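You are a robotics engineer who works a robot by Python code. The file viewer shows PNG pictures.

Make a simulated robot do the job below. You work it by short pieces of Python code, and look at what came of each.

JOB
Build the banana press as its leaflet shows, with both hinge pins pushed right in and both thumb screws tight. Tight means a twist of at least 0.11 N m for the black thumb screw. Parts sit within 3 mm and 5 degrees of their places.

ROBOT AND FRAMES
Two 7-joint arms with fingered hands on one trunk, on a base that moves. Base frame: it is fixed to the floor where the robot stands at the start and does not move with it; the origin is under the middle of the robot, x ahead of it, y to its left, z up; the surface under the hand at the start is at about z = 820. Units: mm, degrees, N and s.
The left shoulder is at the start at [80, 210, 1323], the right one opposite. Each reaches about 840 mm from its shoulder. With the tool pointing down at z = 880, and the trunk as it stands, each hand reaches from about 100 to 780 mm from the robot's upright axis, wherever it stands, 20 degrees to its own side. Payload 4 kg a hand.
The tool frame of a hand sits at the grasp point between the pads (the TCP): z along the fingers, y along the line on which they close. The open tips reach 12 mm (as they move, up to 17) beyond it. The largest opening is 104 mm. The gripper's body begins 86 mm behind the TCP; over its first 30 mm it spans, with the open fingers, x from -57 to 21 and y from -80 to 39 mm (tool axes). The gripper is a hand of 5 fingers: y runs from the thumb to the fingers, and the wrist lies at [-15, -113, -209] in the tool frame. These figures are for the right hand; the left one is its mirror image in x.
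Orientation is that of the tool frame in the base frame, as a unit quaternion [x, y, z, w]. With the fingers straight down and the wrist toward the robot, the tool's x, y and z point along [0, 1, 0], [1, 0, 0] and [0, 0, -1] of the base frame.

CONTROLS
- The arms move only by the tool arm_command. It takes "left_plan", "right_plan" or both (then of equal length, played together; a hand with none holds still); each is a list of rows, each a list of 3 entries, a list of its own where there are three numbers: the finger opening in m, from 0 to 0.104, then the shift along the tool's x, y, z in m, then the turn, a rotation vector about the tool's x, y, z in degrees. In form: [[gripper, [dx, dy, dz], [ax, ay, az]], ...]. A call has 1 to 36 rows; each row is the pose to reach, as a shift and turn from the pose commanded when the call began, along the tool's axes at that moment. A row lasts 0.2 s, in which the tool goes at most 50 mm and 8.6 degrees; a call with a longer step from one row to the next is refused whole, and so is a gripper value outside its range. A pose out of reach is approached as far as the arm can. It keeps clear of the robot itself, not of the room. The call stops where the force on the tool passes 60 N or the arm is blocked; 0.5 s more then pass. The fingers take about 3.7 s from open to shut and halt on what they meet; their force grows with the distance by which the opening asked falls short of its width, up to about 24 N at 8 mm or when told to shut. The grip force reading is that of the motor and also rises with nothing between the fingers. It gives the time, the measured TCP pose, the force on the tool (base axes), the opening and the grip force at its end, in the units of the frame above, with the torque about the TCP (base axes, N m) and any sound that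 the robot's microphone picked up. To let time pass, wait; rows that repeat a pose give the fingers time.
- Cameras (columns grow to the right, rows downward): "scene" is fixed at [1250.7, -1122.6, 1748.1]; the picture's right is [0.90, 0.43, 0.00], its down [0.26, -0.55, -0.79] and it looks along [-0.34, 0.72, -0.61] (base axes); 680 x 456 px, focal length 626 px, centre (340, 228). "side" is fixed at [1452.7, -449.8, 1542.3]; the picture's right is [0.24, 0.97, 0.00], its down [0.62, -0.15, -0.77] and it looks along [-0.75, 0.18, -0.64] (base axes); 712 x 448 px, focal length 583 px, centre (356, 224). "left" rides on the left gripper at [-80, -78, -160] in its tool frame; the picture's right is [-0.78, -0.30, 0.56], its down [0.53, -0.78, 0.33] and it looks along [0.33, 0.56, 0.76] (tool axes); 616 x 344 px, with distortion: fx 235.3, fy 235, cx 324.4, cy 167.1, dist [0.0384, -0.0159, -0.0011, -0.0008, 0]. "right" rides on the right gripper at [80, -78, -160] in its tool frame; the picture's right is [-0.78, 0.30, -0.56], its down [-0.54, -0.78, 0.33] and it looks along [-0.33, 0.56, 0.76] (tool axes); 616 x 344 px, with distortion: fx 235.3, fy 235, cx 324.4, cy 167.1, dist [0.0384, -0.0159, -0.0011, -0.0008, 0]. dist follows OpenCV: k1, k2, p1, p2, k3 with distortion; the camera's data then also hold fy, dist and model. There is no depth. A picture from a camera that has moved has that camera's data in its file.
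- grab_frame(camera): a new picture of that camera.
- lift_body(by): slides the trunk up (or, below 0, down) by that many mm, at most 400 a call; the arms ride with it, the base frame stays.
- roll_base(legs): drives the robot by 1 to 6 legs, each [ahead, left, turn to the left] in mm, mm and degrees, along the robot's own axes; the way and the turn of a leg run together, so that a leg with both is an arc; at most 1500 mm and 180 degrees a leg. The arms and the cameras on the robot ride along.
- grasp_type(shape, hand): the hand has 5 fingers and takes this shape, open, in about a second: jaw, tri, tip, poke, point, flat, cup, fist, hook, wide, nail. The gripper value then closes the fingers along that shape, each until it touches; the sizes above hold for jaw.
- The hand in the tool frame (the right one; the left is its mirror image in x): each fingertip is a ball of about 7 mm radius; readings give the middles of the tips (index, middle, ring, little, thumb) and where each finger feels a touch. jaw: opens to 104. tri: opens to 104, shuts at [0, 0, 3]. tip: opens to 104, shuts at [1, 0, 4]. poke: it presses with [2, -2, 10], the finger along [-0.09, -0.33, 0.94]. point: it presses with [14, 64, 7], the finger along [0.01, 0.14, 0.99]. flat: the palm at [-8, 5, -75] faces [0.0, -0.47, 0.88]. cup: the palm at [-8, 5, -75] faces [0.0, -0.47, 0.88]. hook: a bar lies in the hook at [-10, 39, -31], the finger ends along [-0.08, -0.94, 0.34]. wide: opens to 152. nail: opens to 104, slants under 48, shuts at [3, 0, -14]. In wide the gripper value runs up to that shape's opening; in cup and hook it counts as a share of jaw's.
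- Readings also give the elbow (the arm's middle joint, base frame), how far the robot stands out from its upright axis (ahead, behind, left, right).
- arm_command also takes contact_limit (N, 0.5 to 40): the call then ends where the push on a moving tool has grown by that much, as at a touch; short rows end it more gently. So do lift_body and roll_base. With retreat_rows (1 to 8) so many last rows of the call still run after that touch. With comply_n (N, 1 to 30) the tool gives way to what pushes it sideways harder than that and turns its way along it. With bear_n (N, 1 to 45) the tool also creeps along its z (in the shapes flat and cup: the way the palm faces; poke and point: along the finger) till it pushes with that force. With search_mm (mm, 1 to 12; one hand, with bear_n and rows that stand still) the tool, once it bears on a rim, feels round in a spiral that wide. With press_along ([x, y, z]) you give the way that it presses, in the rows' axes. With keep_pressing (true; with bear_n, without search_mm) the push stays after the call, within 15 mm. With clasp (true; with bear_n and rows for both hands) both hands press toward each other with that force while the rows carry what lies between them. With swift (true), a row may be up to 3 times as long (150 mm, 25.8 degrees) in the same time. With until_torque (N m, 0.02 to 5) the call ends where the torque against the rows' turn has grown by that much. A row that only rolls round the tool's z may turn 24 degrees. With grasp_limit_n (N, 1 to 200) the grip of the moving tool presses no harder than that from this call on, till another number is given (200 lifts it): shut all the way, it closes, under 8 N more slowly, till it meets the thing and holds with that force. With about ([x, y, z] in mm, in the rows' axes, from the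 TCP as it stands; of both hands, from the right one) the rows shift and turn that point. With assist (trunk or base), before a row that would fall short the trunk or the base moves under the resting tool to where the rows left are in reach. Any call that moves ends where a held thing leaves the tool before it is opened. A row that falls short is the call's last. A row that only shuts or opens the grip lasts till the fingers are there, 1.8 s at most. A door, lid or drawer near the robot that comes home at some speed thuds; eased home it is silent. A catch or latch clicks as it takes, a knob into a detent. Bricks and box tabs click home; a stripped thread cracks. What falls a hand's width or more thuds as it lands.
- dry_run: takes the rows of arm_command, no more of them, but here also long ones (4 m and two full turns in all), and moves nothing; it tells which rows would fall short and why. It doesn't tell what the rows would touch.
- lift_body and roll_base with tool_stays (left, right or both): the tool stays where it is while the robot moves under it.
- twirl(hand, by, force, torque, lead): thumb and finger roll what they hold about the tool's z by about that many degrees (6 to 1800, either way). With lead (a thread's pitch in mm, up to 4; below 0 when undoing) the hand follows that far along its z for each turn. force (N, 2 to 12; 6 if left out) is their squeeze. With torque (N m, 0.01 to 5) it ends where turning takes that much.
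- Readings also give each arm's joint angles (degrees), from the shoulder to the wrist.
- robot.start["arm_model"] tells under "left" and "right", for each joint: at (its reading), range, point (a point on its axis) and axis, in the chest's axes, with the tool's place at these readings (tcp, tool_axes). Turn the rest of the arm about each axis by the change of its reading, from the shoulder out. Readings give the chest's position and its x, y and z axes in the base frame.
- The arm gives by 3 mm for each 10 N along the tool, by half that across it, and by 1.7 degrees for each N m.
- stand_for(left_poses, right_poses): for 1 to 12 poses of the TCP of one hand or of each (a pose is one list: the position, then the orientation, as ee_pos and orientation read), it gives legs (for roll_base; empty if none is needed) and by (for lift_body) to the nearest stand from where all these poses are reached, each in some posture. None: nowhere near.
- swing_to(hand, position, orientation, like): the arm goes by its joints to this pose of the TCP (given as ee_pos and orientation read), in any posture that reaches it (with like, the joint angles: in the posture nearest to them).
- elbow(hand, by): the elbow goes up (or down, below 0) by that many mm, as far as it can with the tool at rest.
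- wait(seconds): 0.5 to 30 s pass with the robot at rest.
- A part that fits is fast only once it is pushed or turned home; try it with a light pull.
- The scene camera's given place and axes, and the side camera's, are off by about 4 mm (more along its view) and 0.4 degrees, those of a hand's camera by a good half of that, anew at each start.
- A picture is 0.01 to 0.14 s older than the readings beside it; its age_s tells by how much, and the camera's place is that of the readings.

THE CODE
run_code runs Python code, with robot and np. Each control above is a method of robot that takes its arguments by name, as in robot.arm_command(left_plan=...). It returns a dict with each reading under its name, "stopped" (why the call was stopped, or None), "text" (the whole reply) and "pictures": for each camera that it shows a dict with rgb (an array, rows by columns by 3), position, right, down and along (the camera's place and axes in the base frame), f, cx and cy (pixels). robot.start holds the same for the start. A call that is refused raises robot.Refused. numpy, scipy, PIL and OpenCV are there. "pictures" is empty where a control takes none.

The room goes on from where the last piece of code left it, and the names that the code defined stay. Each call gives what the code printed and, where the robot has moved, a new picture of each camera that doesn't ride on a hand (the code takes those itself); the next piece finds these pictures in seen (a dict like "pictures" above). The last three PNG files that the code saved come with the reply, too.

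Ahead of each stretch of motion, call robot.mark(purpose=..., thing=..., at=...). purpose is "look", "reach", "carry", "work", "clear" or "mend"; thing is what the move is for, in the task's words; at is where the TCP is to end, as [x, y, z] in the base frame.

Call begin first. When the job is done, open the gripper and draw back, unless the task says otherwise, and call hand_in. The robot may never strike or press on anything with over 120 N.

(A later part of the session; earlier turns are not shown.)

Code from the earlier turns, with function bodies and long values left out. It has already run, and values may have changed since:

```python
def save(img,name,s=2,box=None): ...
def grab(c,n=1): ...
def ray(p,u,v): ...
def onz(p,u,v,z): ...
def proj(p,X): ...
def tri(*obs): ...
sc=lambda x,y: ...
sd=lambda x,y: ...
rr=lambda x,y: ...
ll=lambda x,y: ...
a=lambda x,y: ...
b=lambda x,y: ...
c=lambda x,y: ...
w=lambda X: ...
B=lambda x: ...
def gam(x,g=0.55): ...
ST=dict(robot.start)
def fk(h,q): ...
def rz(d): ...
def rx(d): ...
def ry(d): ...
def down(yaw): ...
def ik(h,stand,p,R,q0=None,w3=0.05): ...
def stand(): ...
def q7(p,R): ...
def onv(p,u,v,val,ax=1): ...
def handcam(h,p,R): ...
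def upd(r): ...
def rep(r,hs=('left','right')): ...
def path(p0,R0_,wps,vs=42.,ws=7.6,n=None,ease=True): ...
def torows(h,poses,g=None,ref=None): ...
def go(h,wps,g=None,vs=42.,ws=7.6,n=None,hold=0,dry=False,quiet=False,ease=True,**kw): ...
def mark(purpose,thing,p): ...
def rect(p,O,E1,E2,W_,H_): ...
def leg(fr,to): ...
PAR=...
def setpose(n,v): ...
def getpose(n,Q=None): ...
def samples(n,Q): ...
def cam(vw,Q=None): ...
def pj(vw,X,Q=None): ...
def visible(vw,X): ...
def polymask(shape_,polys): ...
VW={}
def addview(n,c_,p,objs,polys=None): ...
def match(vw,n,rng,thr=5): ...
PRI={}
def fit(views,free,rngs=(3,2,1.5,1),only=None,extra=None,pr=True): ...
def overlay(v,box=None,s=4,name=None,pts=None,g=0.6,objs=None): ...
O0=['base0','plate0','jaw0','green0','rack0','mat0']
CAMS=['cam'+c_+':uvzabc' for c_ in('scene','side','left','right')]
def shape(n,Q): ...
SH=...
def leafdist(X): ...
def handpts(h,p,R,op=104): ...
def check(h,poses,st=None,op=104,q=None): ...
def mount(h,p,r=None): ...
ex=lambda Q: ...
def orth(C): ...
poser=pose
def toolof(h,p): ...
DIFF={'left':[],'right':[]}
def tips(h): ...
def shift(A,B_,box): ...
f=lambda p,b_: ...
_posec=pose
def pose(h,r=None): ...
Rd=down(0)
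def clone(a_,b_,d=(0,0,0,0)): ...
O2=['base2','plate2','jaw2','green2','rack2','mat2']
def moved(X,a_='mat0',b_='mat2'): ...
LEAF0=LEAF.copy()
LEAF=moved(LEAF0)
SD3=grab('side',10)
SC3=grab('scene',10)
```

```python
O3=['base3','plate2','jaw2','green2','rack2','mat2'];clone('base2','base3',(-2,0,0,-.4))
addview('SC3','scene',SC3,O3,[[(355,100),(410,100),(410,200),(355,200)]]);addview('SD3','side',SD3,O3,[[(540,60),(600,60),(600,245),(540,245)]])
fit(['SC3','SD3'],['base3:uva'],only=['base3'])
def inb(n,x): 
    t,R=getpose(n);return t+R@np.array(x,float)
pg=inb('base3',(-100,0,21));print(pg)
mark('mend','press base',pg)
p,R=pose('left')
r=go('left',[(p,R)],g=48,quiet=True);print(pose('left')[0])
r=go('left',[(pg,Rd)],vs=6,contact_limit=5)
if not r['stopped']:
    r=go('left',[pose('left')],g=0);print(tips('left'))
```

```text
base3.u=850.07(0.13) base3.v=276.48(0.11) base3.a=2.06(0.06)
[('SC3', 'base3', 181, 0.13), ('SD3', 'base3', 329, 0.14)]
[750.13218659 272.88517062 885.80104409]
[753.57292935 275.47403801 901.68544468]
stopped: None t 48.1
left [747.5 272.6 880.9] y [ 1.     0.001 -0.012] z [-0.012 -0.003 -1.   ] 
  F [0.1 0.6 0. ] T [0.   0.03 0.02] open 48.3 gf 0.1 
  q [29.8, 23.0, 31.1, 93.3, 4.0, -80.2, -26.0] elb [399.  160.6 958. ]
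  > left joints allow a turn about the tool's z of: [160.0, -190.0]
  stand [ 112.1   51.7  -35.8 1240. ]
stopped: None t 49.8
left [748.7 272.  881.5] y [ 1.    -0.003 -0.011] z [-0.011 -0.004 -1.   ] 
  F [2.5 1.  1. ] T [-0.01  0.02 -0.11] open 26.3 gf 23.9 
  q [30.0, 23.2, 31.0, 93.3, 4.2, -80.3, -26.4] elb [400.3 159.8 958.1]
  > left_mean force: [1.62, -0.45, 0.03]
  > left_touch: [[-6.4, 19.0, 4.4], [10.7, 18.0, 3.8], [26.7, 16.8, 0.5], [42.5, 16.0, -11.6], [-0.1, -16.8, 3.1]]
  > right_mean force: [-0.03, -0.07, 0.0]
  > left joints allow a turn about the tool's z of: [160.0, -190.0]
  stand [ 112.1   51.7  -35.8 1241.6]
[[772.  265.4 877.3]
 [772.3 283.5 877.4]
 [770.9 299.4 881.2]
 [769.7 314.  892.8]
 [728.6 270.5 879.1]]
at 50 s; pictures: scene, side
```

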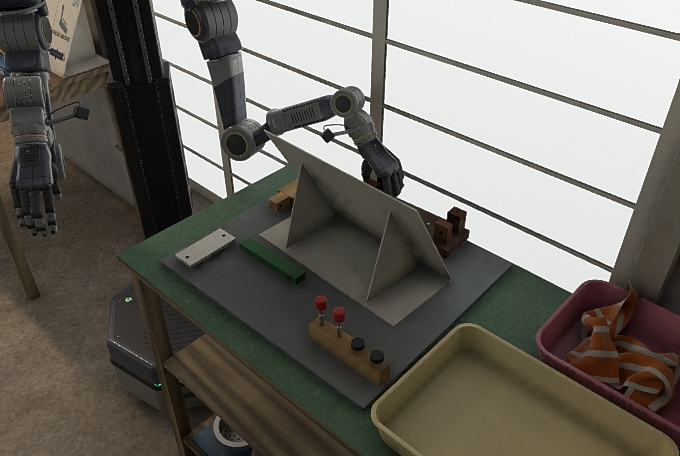

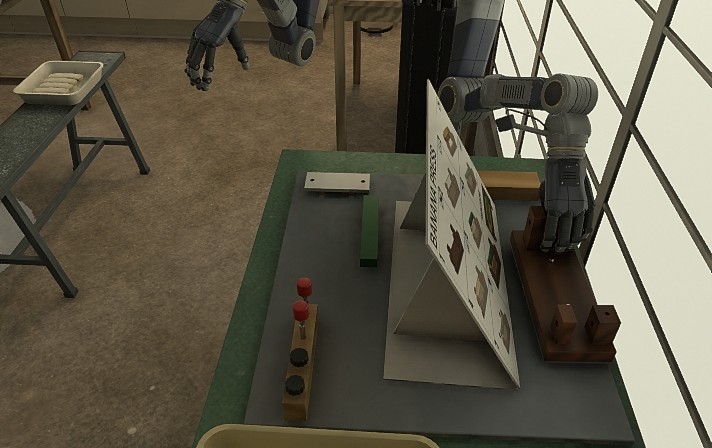

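```python
mark('carry','press base',(665,278,884))
p,R=pose('left')
r=go('left',[(p+[0,0,4],R)],g=0,quiet=True);print(w(ST['left_wrist_force']))
s_=stand();lg=leg(s_,(s_[0]-86,s_[1]+7,s_[2]));print(lg)
r=upd(robot.roll_base(legs=[lg],contact_limit=25));rep(r,('left',));print(tips('left'))
O4=['base4','plate4','jaw4','green4','rack4','mat4']
p=pose('left')[0];clone('base3','base4',(p[0]-748.7,p[1]-272,0,0))
for n in O4[1:]: clone(n[:-1]+'2',n)
addview('SC4','scene',grab('scene',12),O4,[[(288,160),(345,200),(288,250)]]);addview('SD4','side',grab('side',12),O4,[[(520,30),(590,30),(590,215),(530,215)],[(190,420),(445,428),(445,448),(190,448)]])
overlay('SD4',(190,130,660,448),3.5,'b.png');
```

```text
[ 3.2  0.  -6.7]
[-73.8461921579926, -44.62891331597524, 0.0]
stopped: None t 52.8
left [664.9 278.6 882.6] y [ 1.    -0.003 -0.011] z [-0.011 -0.004 -1.   ] 
  F [ 5.  -1.2 -6.7] T [ 0.01 -0.02 -0.14] open 25.5 gf 24.1 
  q [30.0, 23.4, 31.0, 93.3, 4.2, -80.6, -26.4] elb [315.9 166.1 957.9]
  > left_touch: [[-7.6, 18.9, 3.7], [11.1, 18.3, 4.2], [27.4, 17.1, 0.2], [42.1, 16.4, -12.4], [-0.4, -15.3, 3.2]]
  stand [  27.9   63.   -35.6 1240. ]
[[687.7 271.9 878.2]
 [687.7 289.4 878.8]
 [686.4 306.6 881.7]
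 [685.  320.8 894.7]
 [644.7 277.4 879. ]]
at 53 s; pictures: scene, side, b.png
```

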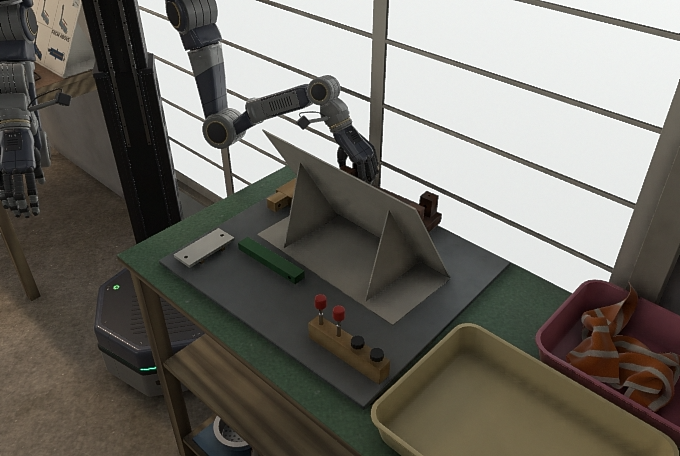

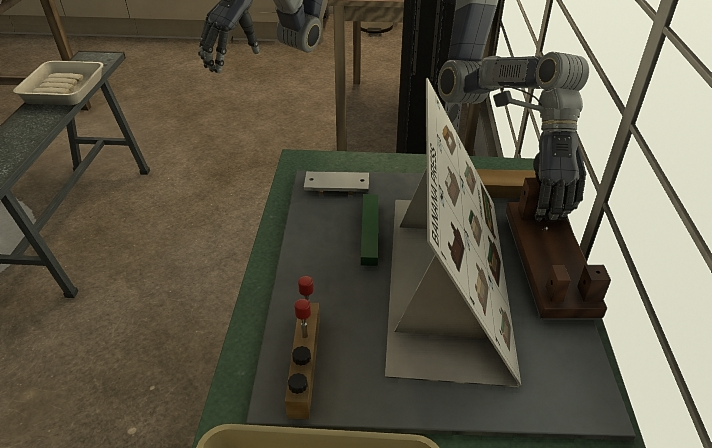

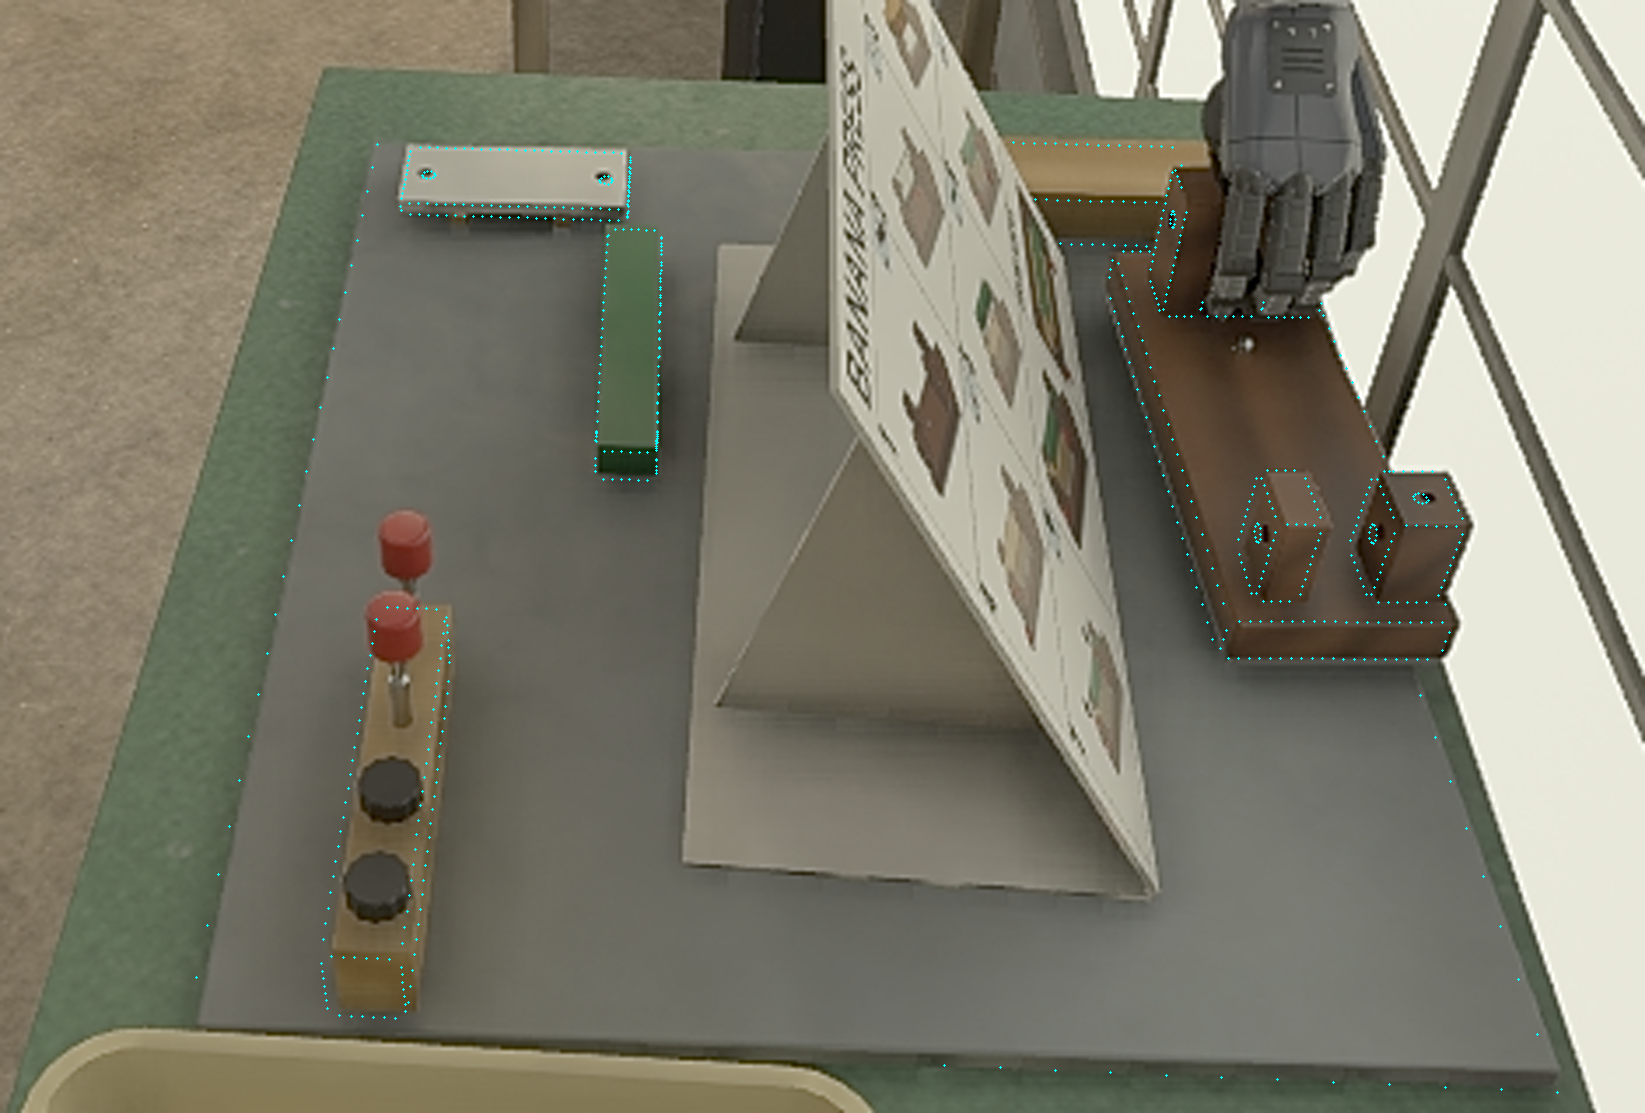

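```python
mark('clear','press base',(663,278,940))
r=go('left',[pose('left')],g=76,quiet=True)
r=upd(robot.lift_body(by=55));rep(r,('left',))
for n in O4[1:]:
    clone(n[:-1]+'2',n)
    for k in 'uva': PAR[n+'.'+k]+=0.55*(PAR[n[:-1]+'2.'+k]-PAR[n[:-1]+'0.'+k])
PAR['base4.a']+=.7;PAR['base4.v']+=1
addview('SC4','scene',grab('scene',12),O4,[[(288,160),(345,200),(288,250)]]);addview('SD4','side',grab('side',12),O4,[[(520,10),(600,10),(600,195),(535,195)],[(190,420),(445,428),(445,448),(190,448)]])
fit(['SC4','SD4'],[n+':uva' for n in O4],rngs=(3,2,1.5,1))
LEAF=moved(LEAF0,'mat0','mat4');print(LEAF.round())
addview('L9','left',grab('left',6),O4)
overlay('SD4',(190,130,660,448),3.5,'b.png');overlay('L9',None,2.6,'a.png');
```

```text
stopped: None t 56.3
left [665.2 277.7 936.2] y [ 1.    -0.008 -0.012] z [-0.012 -0.006 -1.   ] 
  F [-0.2 -0.1  0.1] T [-0.03  0.   -0.04] open 77.6 gf 0.1 
  q [30.0, 23.6, 31.0, 92.9, 4.2, -80.5, -26.6] elb [ 317.8  161.4 1011. ]
  stand [  28.1   63.1  -35.6 1294.6]
base4.u=766.38(0.14) base4.v=284.38(0.10) base4.a=3.34(0.06) plate4.u=548.85(0.19) plate4.v=-103.33(0.17) plate4.a=90.70(0.27) jaw4.u=547.47(0.43) jaw4.v=118.84(0.46) jaw4.a=-89.34(0.29) green4.u=764.42(0.33) green4.v=-30.28(0.20) green4.a=0.85(0.14) rack4.u=997.16(0.24) rack4.v=-118.17(0.12) rack4.a=0.71(0.13) mat4.u=791.63(0.17) mat4.v=69.53(0.14) mat4.a=0.69(0.04)
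[('SC4', 'base4', 204, 0.19), ('SC4', 'plate4', 130, 0.01), ('SC4', 'jaw4', 81, 0.12), ('SC4', 'green4', 108, 0.12), ('SC4', 'rack4', 102, 0.12), ('SC4', 'mat4', 100, 0.13), ('SD4', 'base4', 364, 0.23), ('SD4', 'plate4', 129, 0.13), ('SD4', 'jaw4', 43, 0.13), ('SD4', 'green4', 93, 0.24), ('SD4', 'rack4', 100, 0.18), ('SD4', 'mat4', 86, 0.13)]
[[1013.   43. 1096.]
 [ 592.   60. 1095.]
 [ 601.  212.  833.]
 [1017.  192.  833.]]
at 56 s; pictures: scene, side, b.png, a.png
```

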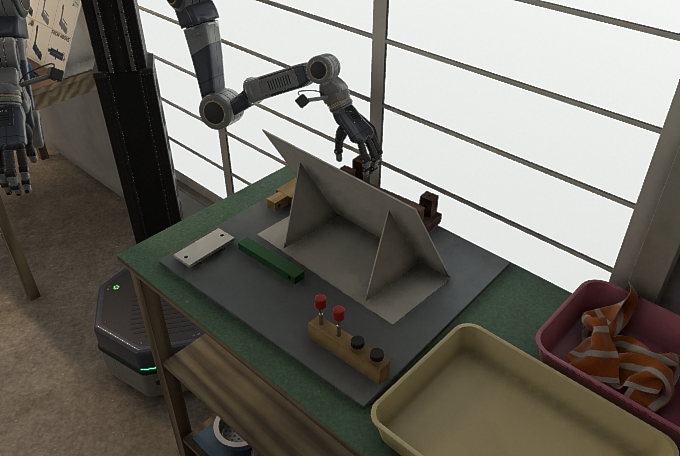

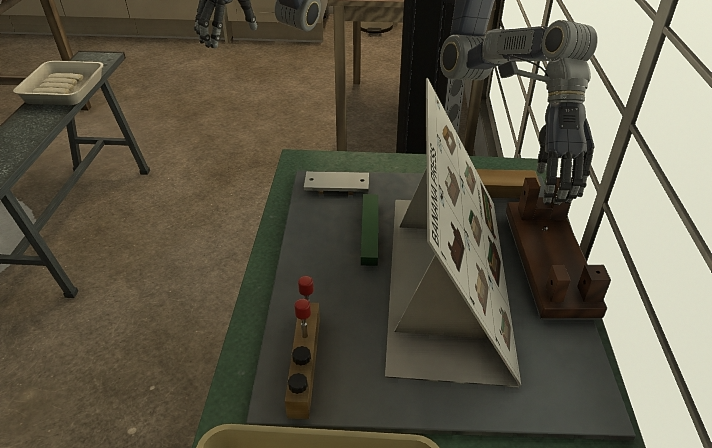

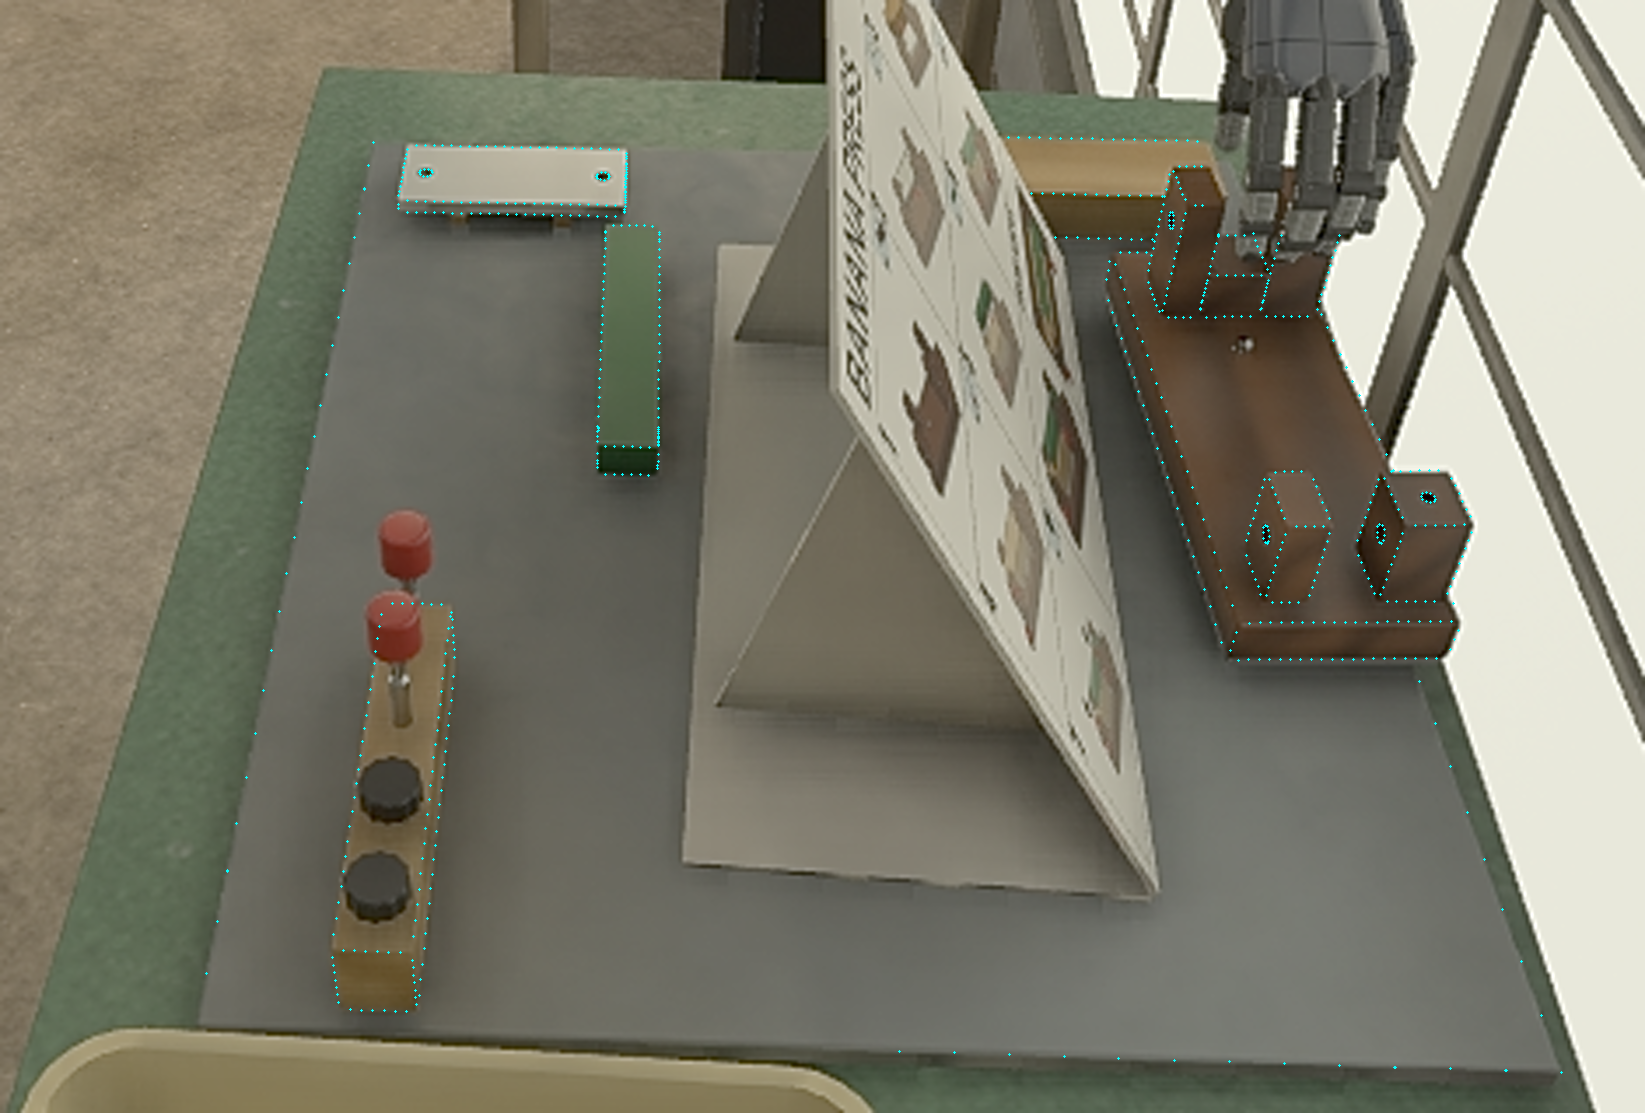

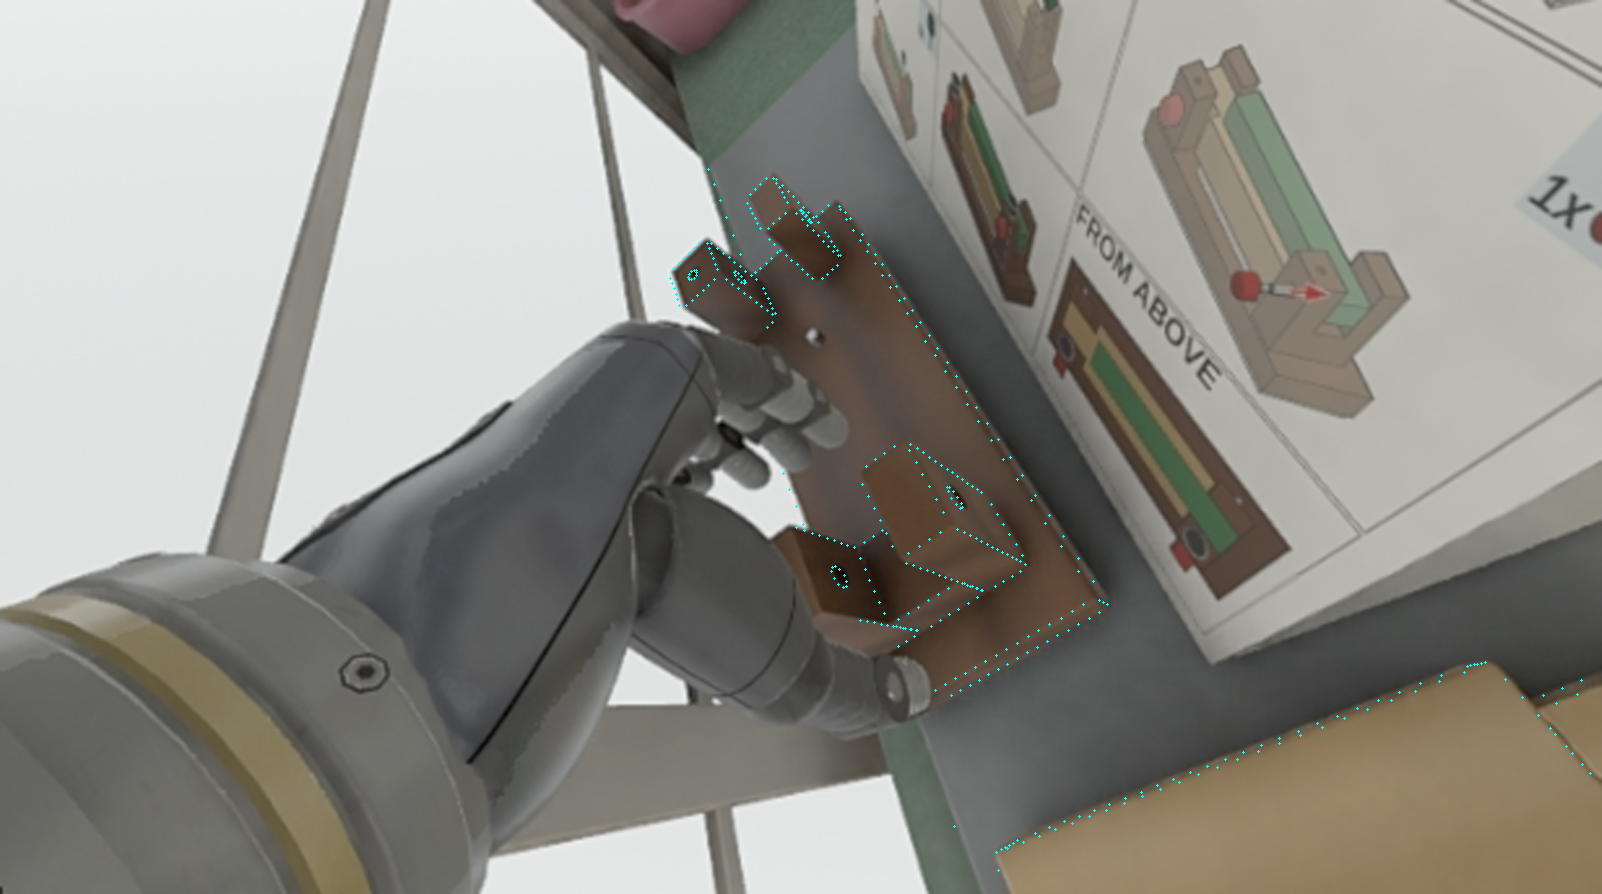

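```python
pc=inb('plate4',(0,0,0));Rpl=down(PAR['plate4.a']-90);print(pc)
wp=[((655,277,962),Rd),((530,255,965),Rd),((485,150,945),Rd),((492,20,920),Rd),(pc+[0,0,32],Rpl)]
q=check('left',path(*pose('left'),wp),op=104)
mark('reach','plate',pc)
upd(robot.grasp_type(shape='tri',hand='left'))
r=go('left',wp,g=70);print(ST['left_fingertips'])
addview('L10','left',grab('left',6),O4);overlay('L10',None,2.6,'a.png');
```

```text
[ 548.84909942 -103.32990837  846.90642953]
[660. 277. 954.] [ 32.  23.  27.  96.   4. -83. -24.] 0.0 elb [ 318.  172. 1013.] leaf hand/arm 106.0 177.0 maxv 343.0 minz 943.0 951.0
[633. 275. 963.] [ 34.  19.  24. 103.   6. -86. -23.] 0.0 elb [ 296.  177. 1005.] leaf hand/arm 111.0 194.0 maxv 340.0 minz 952.0 943.0
[592. 270. 964.] [ 36.  12.  22. 111.  10. -88. -21.] 0.0 elb [259. 180. 997.] leaf hand/arm 106.0 217.0 maxv 335.0 minz 953.0 935.0
[552. 262. 965.] [ 39.   4.  20. 119.  12. -88. -20.] 0.0 elb [218. 180. 994.] leaf hand/arm 98.0 238.0 maxv 327.0 minz 954.0 932.0
[517. 243. 964.] [ 40.  -5.  16. 126.  13. -87. -16.] 0.0 elb [173. 178. 997.] leaf hand/arm 82.0 255.0 maxv 308.0 minz 953.0 935.0
[498. 208. 957.] [ 37. -12.   9. 130.   8. -82.  -9.] 0.0 elb [ 133.  181. 1006.] leaf hand/arm 58.0 258.0 maxv 273.0 minz 946.0 944.0
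[487. 170. 949.] [ 33. -17.   1. 132.  -0. -78.   1.] 0.0 elb [ 110.  191. 1013.] leaf hand/arm 44.0 255.0 maxv 235.0 minz 938.0 951.0
[485. 130. 941.] [ 28. -17.  -6. 130. -10. -77.  12.] 0.0 elb [ 110.  203. 1014.] leaf hand/arm 39.0 244.0 maxv 195.0 minz 930.0 952.0
[487.  89. 934.] [ 22. -14. -12. 127. -18. -79.  22.] 0.0 elb [ 127.  212. 1009.] leaf hand/arm 41.0 231.0 maxv 154.0 minz 923.0 947.0
[489.  49. 927.] [ 16. -10. -16. 122. -23. -81.  32.] 0.0 elb [ 152.  215. 1002.] leaf hand/arm 45.0 218.0 maxv 114.0 minz 916.0 940.0
[493.  10. 917.] [ 10.  -4. -18. 116. -26. -84.  40.] 0.0 elb [182. 210. 997.] leaf hand/arm 69.0 207.0 maxv 75.0 minz 906.0 935.0
[505. -28. 907.] [  5.   2. -18. 108. -27. -85.  46.] 0.0 elb [213. 196. 994.] leaf hand/arm 95.0 196.0 maxv 37.0 minz 896.0 932.0
[522. -63. 895.] [  0.   9. -17.  99. -26. -84.  51.] 0.0 elb [241. 176. 995.] leaf hand/arm 119.0 185.0 maxv 1.0 minz 884.0 933.0
[539. -89. 885.] [ -3.  14. -15.  91. -26. -82.  53.] 0.0 elb [261. 158. 999.] leaf hand/arm 141.0 179.0 maxv -25.0 minz 874.0 937.0
[ 549. -103.  879.] [ -5.  17. -13.  87. -26. -81.  54.] 0.0 elb [ 270.  146. 1002.] leaf hand/arm 153.0 178.0 maxv -40.0 minz 868.0 940.0
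stopped: None t 61.3
left [ 549.8 -103.8  876.2] y [1.    0.011 0.003] z [ 0.003  0.005 -1.   ] 
  F [0.7 0.2 0.1] T [ 0.01 -0.03 -0.03] open 68.5 gf 0.1 
  q [-4.3, 16.1, -14.2, 87.0, -26.3, -80.7, 54.2] elb [ 266.9  146.5 1002.9]
  > left joints allow a turn about the tool's z of: [220.0, -130.0]
  stand [  28.1   63.1  -35.6 1296.2]
[[-8.0, 41.7, 4.7], [8.4, 42.2, 4.4], [24.9, -7.6, -56.0], [36.3, -8.3, -62.4], [-0.6, -43.0, 2.7]]
at 61 s; pictures: scene, side, a.png
```

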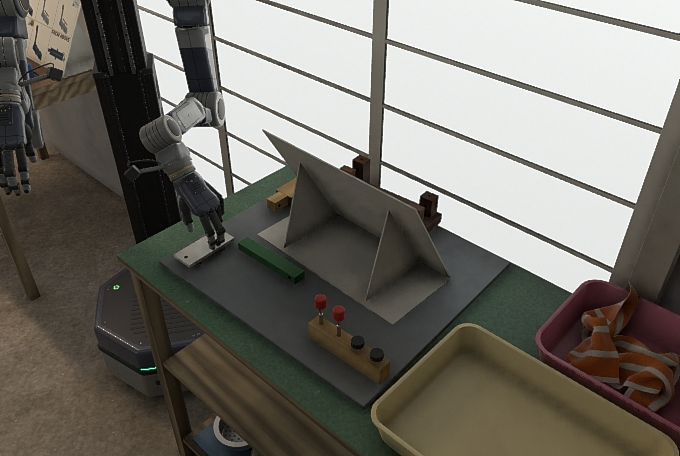

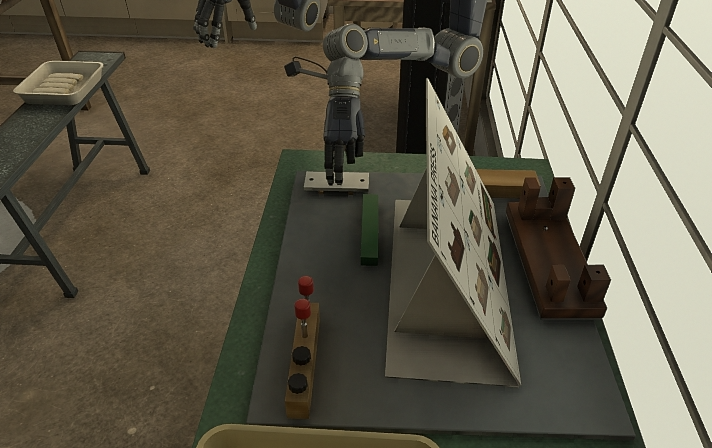

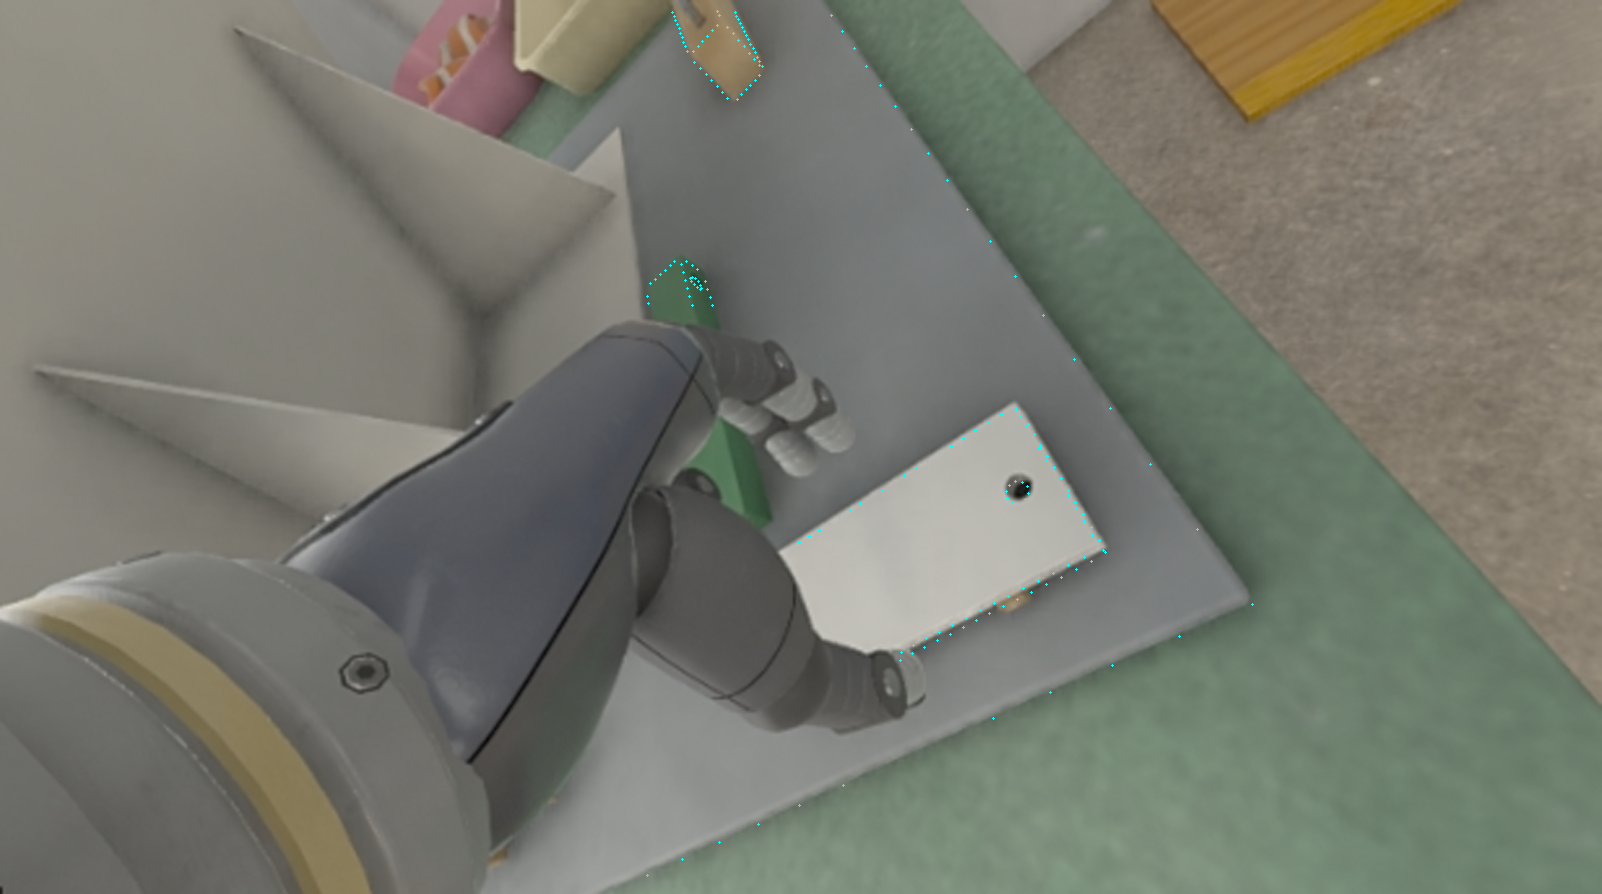

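```python
_addview=addview
def addview(n,c_,p,objs,polys=None):
    vw=_addview(n,c_,p,objs,polys)
    if c_ in('left','right'):
        vw['read']=poser(c_)
        for k in 'uvz': PRI[n+'.'+k]=(0,1.3)
        for k in 'abc': PRI[n+'.'+k]=(0,.14)
    return vw
for n,vw in VW.items():
    if vw['c'] in('left','right'):
        for k in 'uvz': PRI[n+'.'+k]=(0,1.3)
        for k in 'abc': PRI[n+'.'+k]=(0,.14)
def vtool(v,Q=None):
    vw=VW[v];c_=cam(vw,Q);C=np.stack([c_['right'],c_['down'],c_['along']],1);t,R=getpose('cam'+vw['c'],Q)
    C0=C@R.T;p=dict(position=c_['position']-C0@t,right=C0[:,0],down=C0[:,1],along=C0[:,2]);return toolof(vw['c'],p)
PAR['plr']=4.3
VA=['SC','SD','SC4','SD4','L0','L1','R0','R2','L3','L4','L9','L10']
ex=lambda Q:np.array([(Q[n+'.z']-Q['jaw0.z'])/.1 for n in('green0','rack0')]+[(Q[n+'.z']-Q[n[:-1]+'0.z'])/.05 for n in O4])
fit(VA,CAMS+[n+':uvza' for n in O0+O4]+SH+[v+':uvzabc' for v in VA[4:]],rngs=(2,1.5,1),extra=ex)
print({v:np.round([PAR[v+'.'+k] for k in 'uvzabc'],2).tolist() for v in VA[4:]})
print(vtool('L10')[0],_posec('left')[0],poser('left')[0]);D=np.array(DIFF['left']);print(D.mean(0).round(2),D.std(0).round(2),len(D))
```

```text
camscene.u=-1.01(2.04) camscene.v=1.33(1.70) camscene.z=0.96(2.44) camscene.a=-0.03(0.06) camscene.b=0.05(0.08) camscene.c=0.08(0.06) camside.u=1.74(1.49) camside.v=0.08(1.36) camside.z=2.68(1.76) camside.a=-0.02(0.06) camside.b=-0.09(0.07) camside.c=-0.03(0.05) camleft.u=2.01(0.93) camleft.v=1.25(0.86) camleft.z=-4.81(1.04) camleft.a=-0.09(0.09) camleft.b=0.20(0.09) camleft.c=0.02(0.08) camright.u=0.85(1.27) camright.v=-0.93(1.23) camright.z=3.07(1.26) camright.a=-0.05(0.12) camright.b=0.03(0.13) camright.c=-0.01(0.12) base0.u=920.93(0.85) base0.v=268.36(0.78) base0.z=864.45(1.22) base0.a=0.06(0.08) plate0.u=558.62(0.85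) plate0.v=-97.65(0.88) plate0.z=846.77(1.23) plate0.a=88.99(0.20) jaw0.u=561.90(0.75) jaw0.v=123.96(0.84) jaw0.z=831.09(1.24) jaw0.a=-91.11(0.12) green0.u=776.05(1.04) green0.v=-31.72(0.83) green0.z=831.09(1.24) green0.a=-0.98(0.15) rack0.u=1005.78(1.07) rack0.v=-125.41(0.97) rack0.z=831.09(1.24) rack0.a=-0.93(0.14) mat0.u=806.27(0.79) mat0.v=68.29(0.78) mat0.z=828.99(1.24) mat0.a=-0.98(0.08) base4.u=765.97(0.78) base4.v=284.55(0.74) base4.z=864.44(1.22) base4.a=3.28(0.09) plate4.u=549.05(0.85) plate4.v=-103.22(0.89) plate4.z=846.78(1.23) plate4.a=90.70(0.19) jaw4.u=547.41(0.81) jaw4.v=119.06(0.89) jaw4.z=831.10(1.24) jaw4.a=-89.49(0.14) green4.u=764.41(1.01) green4.v=-30.17(0.82) green4.z=831.09(1.24) green4.a=0.90(0.16) rack4.u=996.71(1.06) rack4.v=-118.11(0.96) rack4.z=831.08(1.24) rack4.a=0.70(0.14) mat4.u=791.23(0.79) mat4.v=69.67(0.77) mat4.z=828.99(1.24) mat4.a=0.69(0.08) bL=128.75(0.27) bL2=138.45(0.37) bW=49.29(0.12) bT=23.92(0.31) px=100.00(0.19) pl=16.80(0.07) gap=15.82(0.07) thin=35.14(0.10) thick=45.40(0.15) hl=48.28(0.20) ht=72.16(0.27) hb=27.64(0.43) zl=26.28(0.32) zt=50.41(0.43) sy=31.21(0.19) hr=4.19(0.12) plL=65.15(0.16) plW=27.99(0.10) plT=7.92(0.15) plH=51.80(0.22) plr=4.09(0.14) jL=182.13(0.56) jS=29.23(0.44) jE=13.77(0.44) jW=27.81(0.12) jw=15.08(0.16) jH=30.75(0.32) jh=31.33(0.38) jb=4.15(0.58) jz=17.94(0.59) gL=164.62(0.78) gE=16.85(0.67) gW=15.00(0.11) gH=19.12(0.32) gz=10.06(0.61) rL=87.70(0.25) rW=15.08(0.09) rH=39.86(0.39) mL=299.70(0.51) mW=260.06(0.44) mT=-0.01(0.26)
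[('SC', 'base0', 290, 0.14), ('SC', 'plate0', 129, 0.12), ('SC', 'jaw0', 93, 0.14), ('SC', 'green0', 107, 0.12), ('SC', 'rack0', 99, 0.12), ('SC', 'mat0', 96, 0.13), ('SD', 'base0', 438, 0.14), ('SD', 'plate0', 129, 0.14), ('SD', 'jaw0', 67, 0.13), ('SD', 'green0', 108, 0.23), ('SD', 'rack0', 96, 0.13), ('SD', 'mat0', 76, 0.25), ('SC4', 'base4', 200, 0.2), ('SC4', 'plate4', 130, 0.09), ('SC4', 'jaw4', 81, 0.12), ('SC4', 'green4', 108, 0.12), ('SC4', 'rack4', 102, 0.12), ('SC4', 'mat4', 99, 0.11), ('SD4', 'base4', 366, 0.17), ('SD4', 'plate4', 129, 0.13), ('SD4', 'jaw4', 43, 0.24), ('SD4', 'green4', 91, 0.14), ('SD4', 'rack4', 101, 0.23), ('SD4', 'mat4', 88, 0.15), ('L0', 'base0', 138, 0.18), ('L0', 'plate0', 25, 0.13), ('L0', 'jaw0', 154, 0.13), ('L0', 'green0', 11, 0.22), ('L0', 'mat0', 58, 0.12), ('L1', 'base0', 397, 0.24), ('L1', 'mat0', 6, 0.21), ('R0', 'base0', 233, 0.19), ('R0', 'plate0', 71, 0.15), ('R0', 'jaw0', 173, 0.12), ('R0', 'green0', 59, 0.15), ('R0', 'rack0', 16, 0.24), ('R0', 'mat0', 54, 0.12), ('R2', 'plate0', 53, 0.23), ('R2', 'mat0', 30, 0.25), ('L3', 'base0', 260, 0.2), ('L3', 'mat0', 20, 0.24), ('L4', 'base0', 214, 0.15), ('L4', 'mat0', 12, 0.27), ('L9', 'base4', 330, 0.19), ('L9', 'jaw4', 68, 0.32), ('L9', 'mat4', 14, 0.4), ('L10', 'plate4', 80, 0.19), ('L10', 'green4', 32, 0.09), ('L10', 'rack4', 47, 0.11), ('L10', 'mat4', 50, 0.12)]
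{'L0': [0.19, 0.15, -0.2, 0.02, 0.02, 0.01], 'L1': [1.23, 0.6, 0.39, 0.01, 0.12, -0.0], 'R0': [0.08, -0.41, 0.64, 0.03, -0.0, -0.06], 'R2': [0.28, 0.02, 0.66, -0.05, 0.02, 0.05], 'L3': [-0.08, -0.45, -1.25, 0.01, -0.02, 0.08], 'L4': [0.09, -0.95, -0.31, -0.02, -0.05, 0.01], 'L9': [-0.51, 0.07, -0.34, -0.04, -0.02, -0.06], 'L10': [-0.07, 1.11, -0.33, -0.02, 0.03, -0.03]}
[ 549.5079551  -103.73596681  876.04902657] [ 550.66363096 -104.21644909  876.21734543] [ 548.95732113 -103.34340607  876.2       ]
[ 0.33  0.48 -1.04  0.01 -0.05  0.02] [1.08 0.86 0.75 0.09 0.07 0.07] 19
at 61 s; pictures: none, as the robot has not moved
```

```python
pc=inb('plate4',(0,0,0))
r=go('left',[(pc+[0.3,0,0.2],Rpl)],vs=10);print(tips('left'))
if abs(pose('left')[0][2]-pc[2]-0.2)<1.0:
    r=go('left',[pose('left')],g=40,grasp_limit_n=14);print(tips('left'))
addview('L11','left',grab('left',6),O4);overlay('L11',None,2.6,'a.png');
```

```text
stopped: None t 62.5
left [ 548.9 -101.4  846.8] y [1.    0.012 0.   ] z [ 0.    -0.005 -1.   ] 
  F [1.  0.1 0.1] T [-0.    0.01  0.01] open 68.5 gf 0.0 
  q [-4.0, 14.2, -14.1, 83.5, -26.8, -75.4, 56.6] elb [ 258.   151.8 1000.4]
  > left joints allow a turn about the tool's z of: [200.0, -120.0]
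  stand [  28.1   63.1  -35.6 1296.2]
[[ 590.7 -108.9  842.1]
 [ 591.   -92.5  842.4]
 [ 541.   -76.3  902.7]
 [ 540.1  -64.9  909. ]
 [ 505.9 -102.5  844.1]]
stopped: None t 63.8
left [ 548.9 -101.5  847.1] y [1.    0.013 0.   ] z [ 0.001 -0.006 -1.   ] 
  F [-0.1  0.2  0.1] T [-0.03 -0.04  0.01] open 49.7 gf 14.4 
  q [-4.0, 14.2, -14.1, 83.5, -26.8, -75.4, 56.6] elb [ 258.   151.8 1000.4]
  > left_mean force: [0.07, -0.02, 0.01]
  > left_touch: [[-7.9, 27.9, 3.7], [8.7, 28.3, 3.6], -, -, [0.3, -27.7, 3.6]]
  > right_mean force: [0.09, -0.09, 0.02]
  > left joints allow a turn about the tool's z of: [200.0, -120.0]
  stand [  28.1   63.1  -35.6 1296.2]
[[ 581.1 -109.   843.1]
 [ 580.8  -93.   843.3]
 [ 542.   -77.6  907.7]
 [ 541.   -65.   913.1]
 [ 516.1 -101.3  844.5]]
at 64 s; pictures: scene, side, a.png
```

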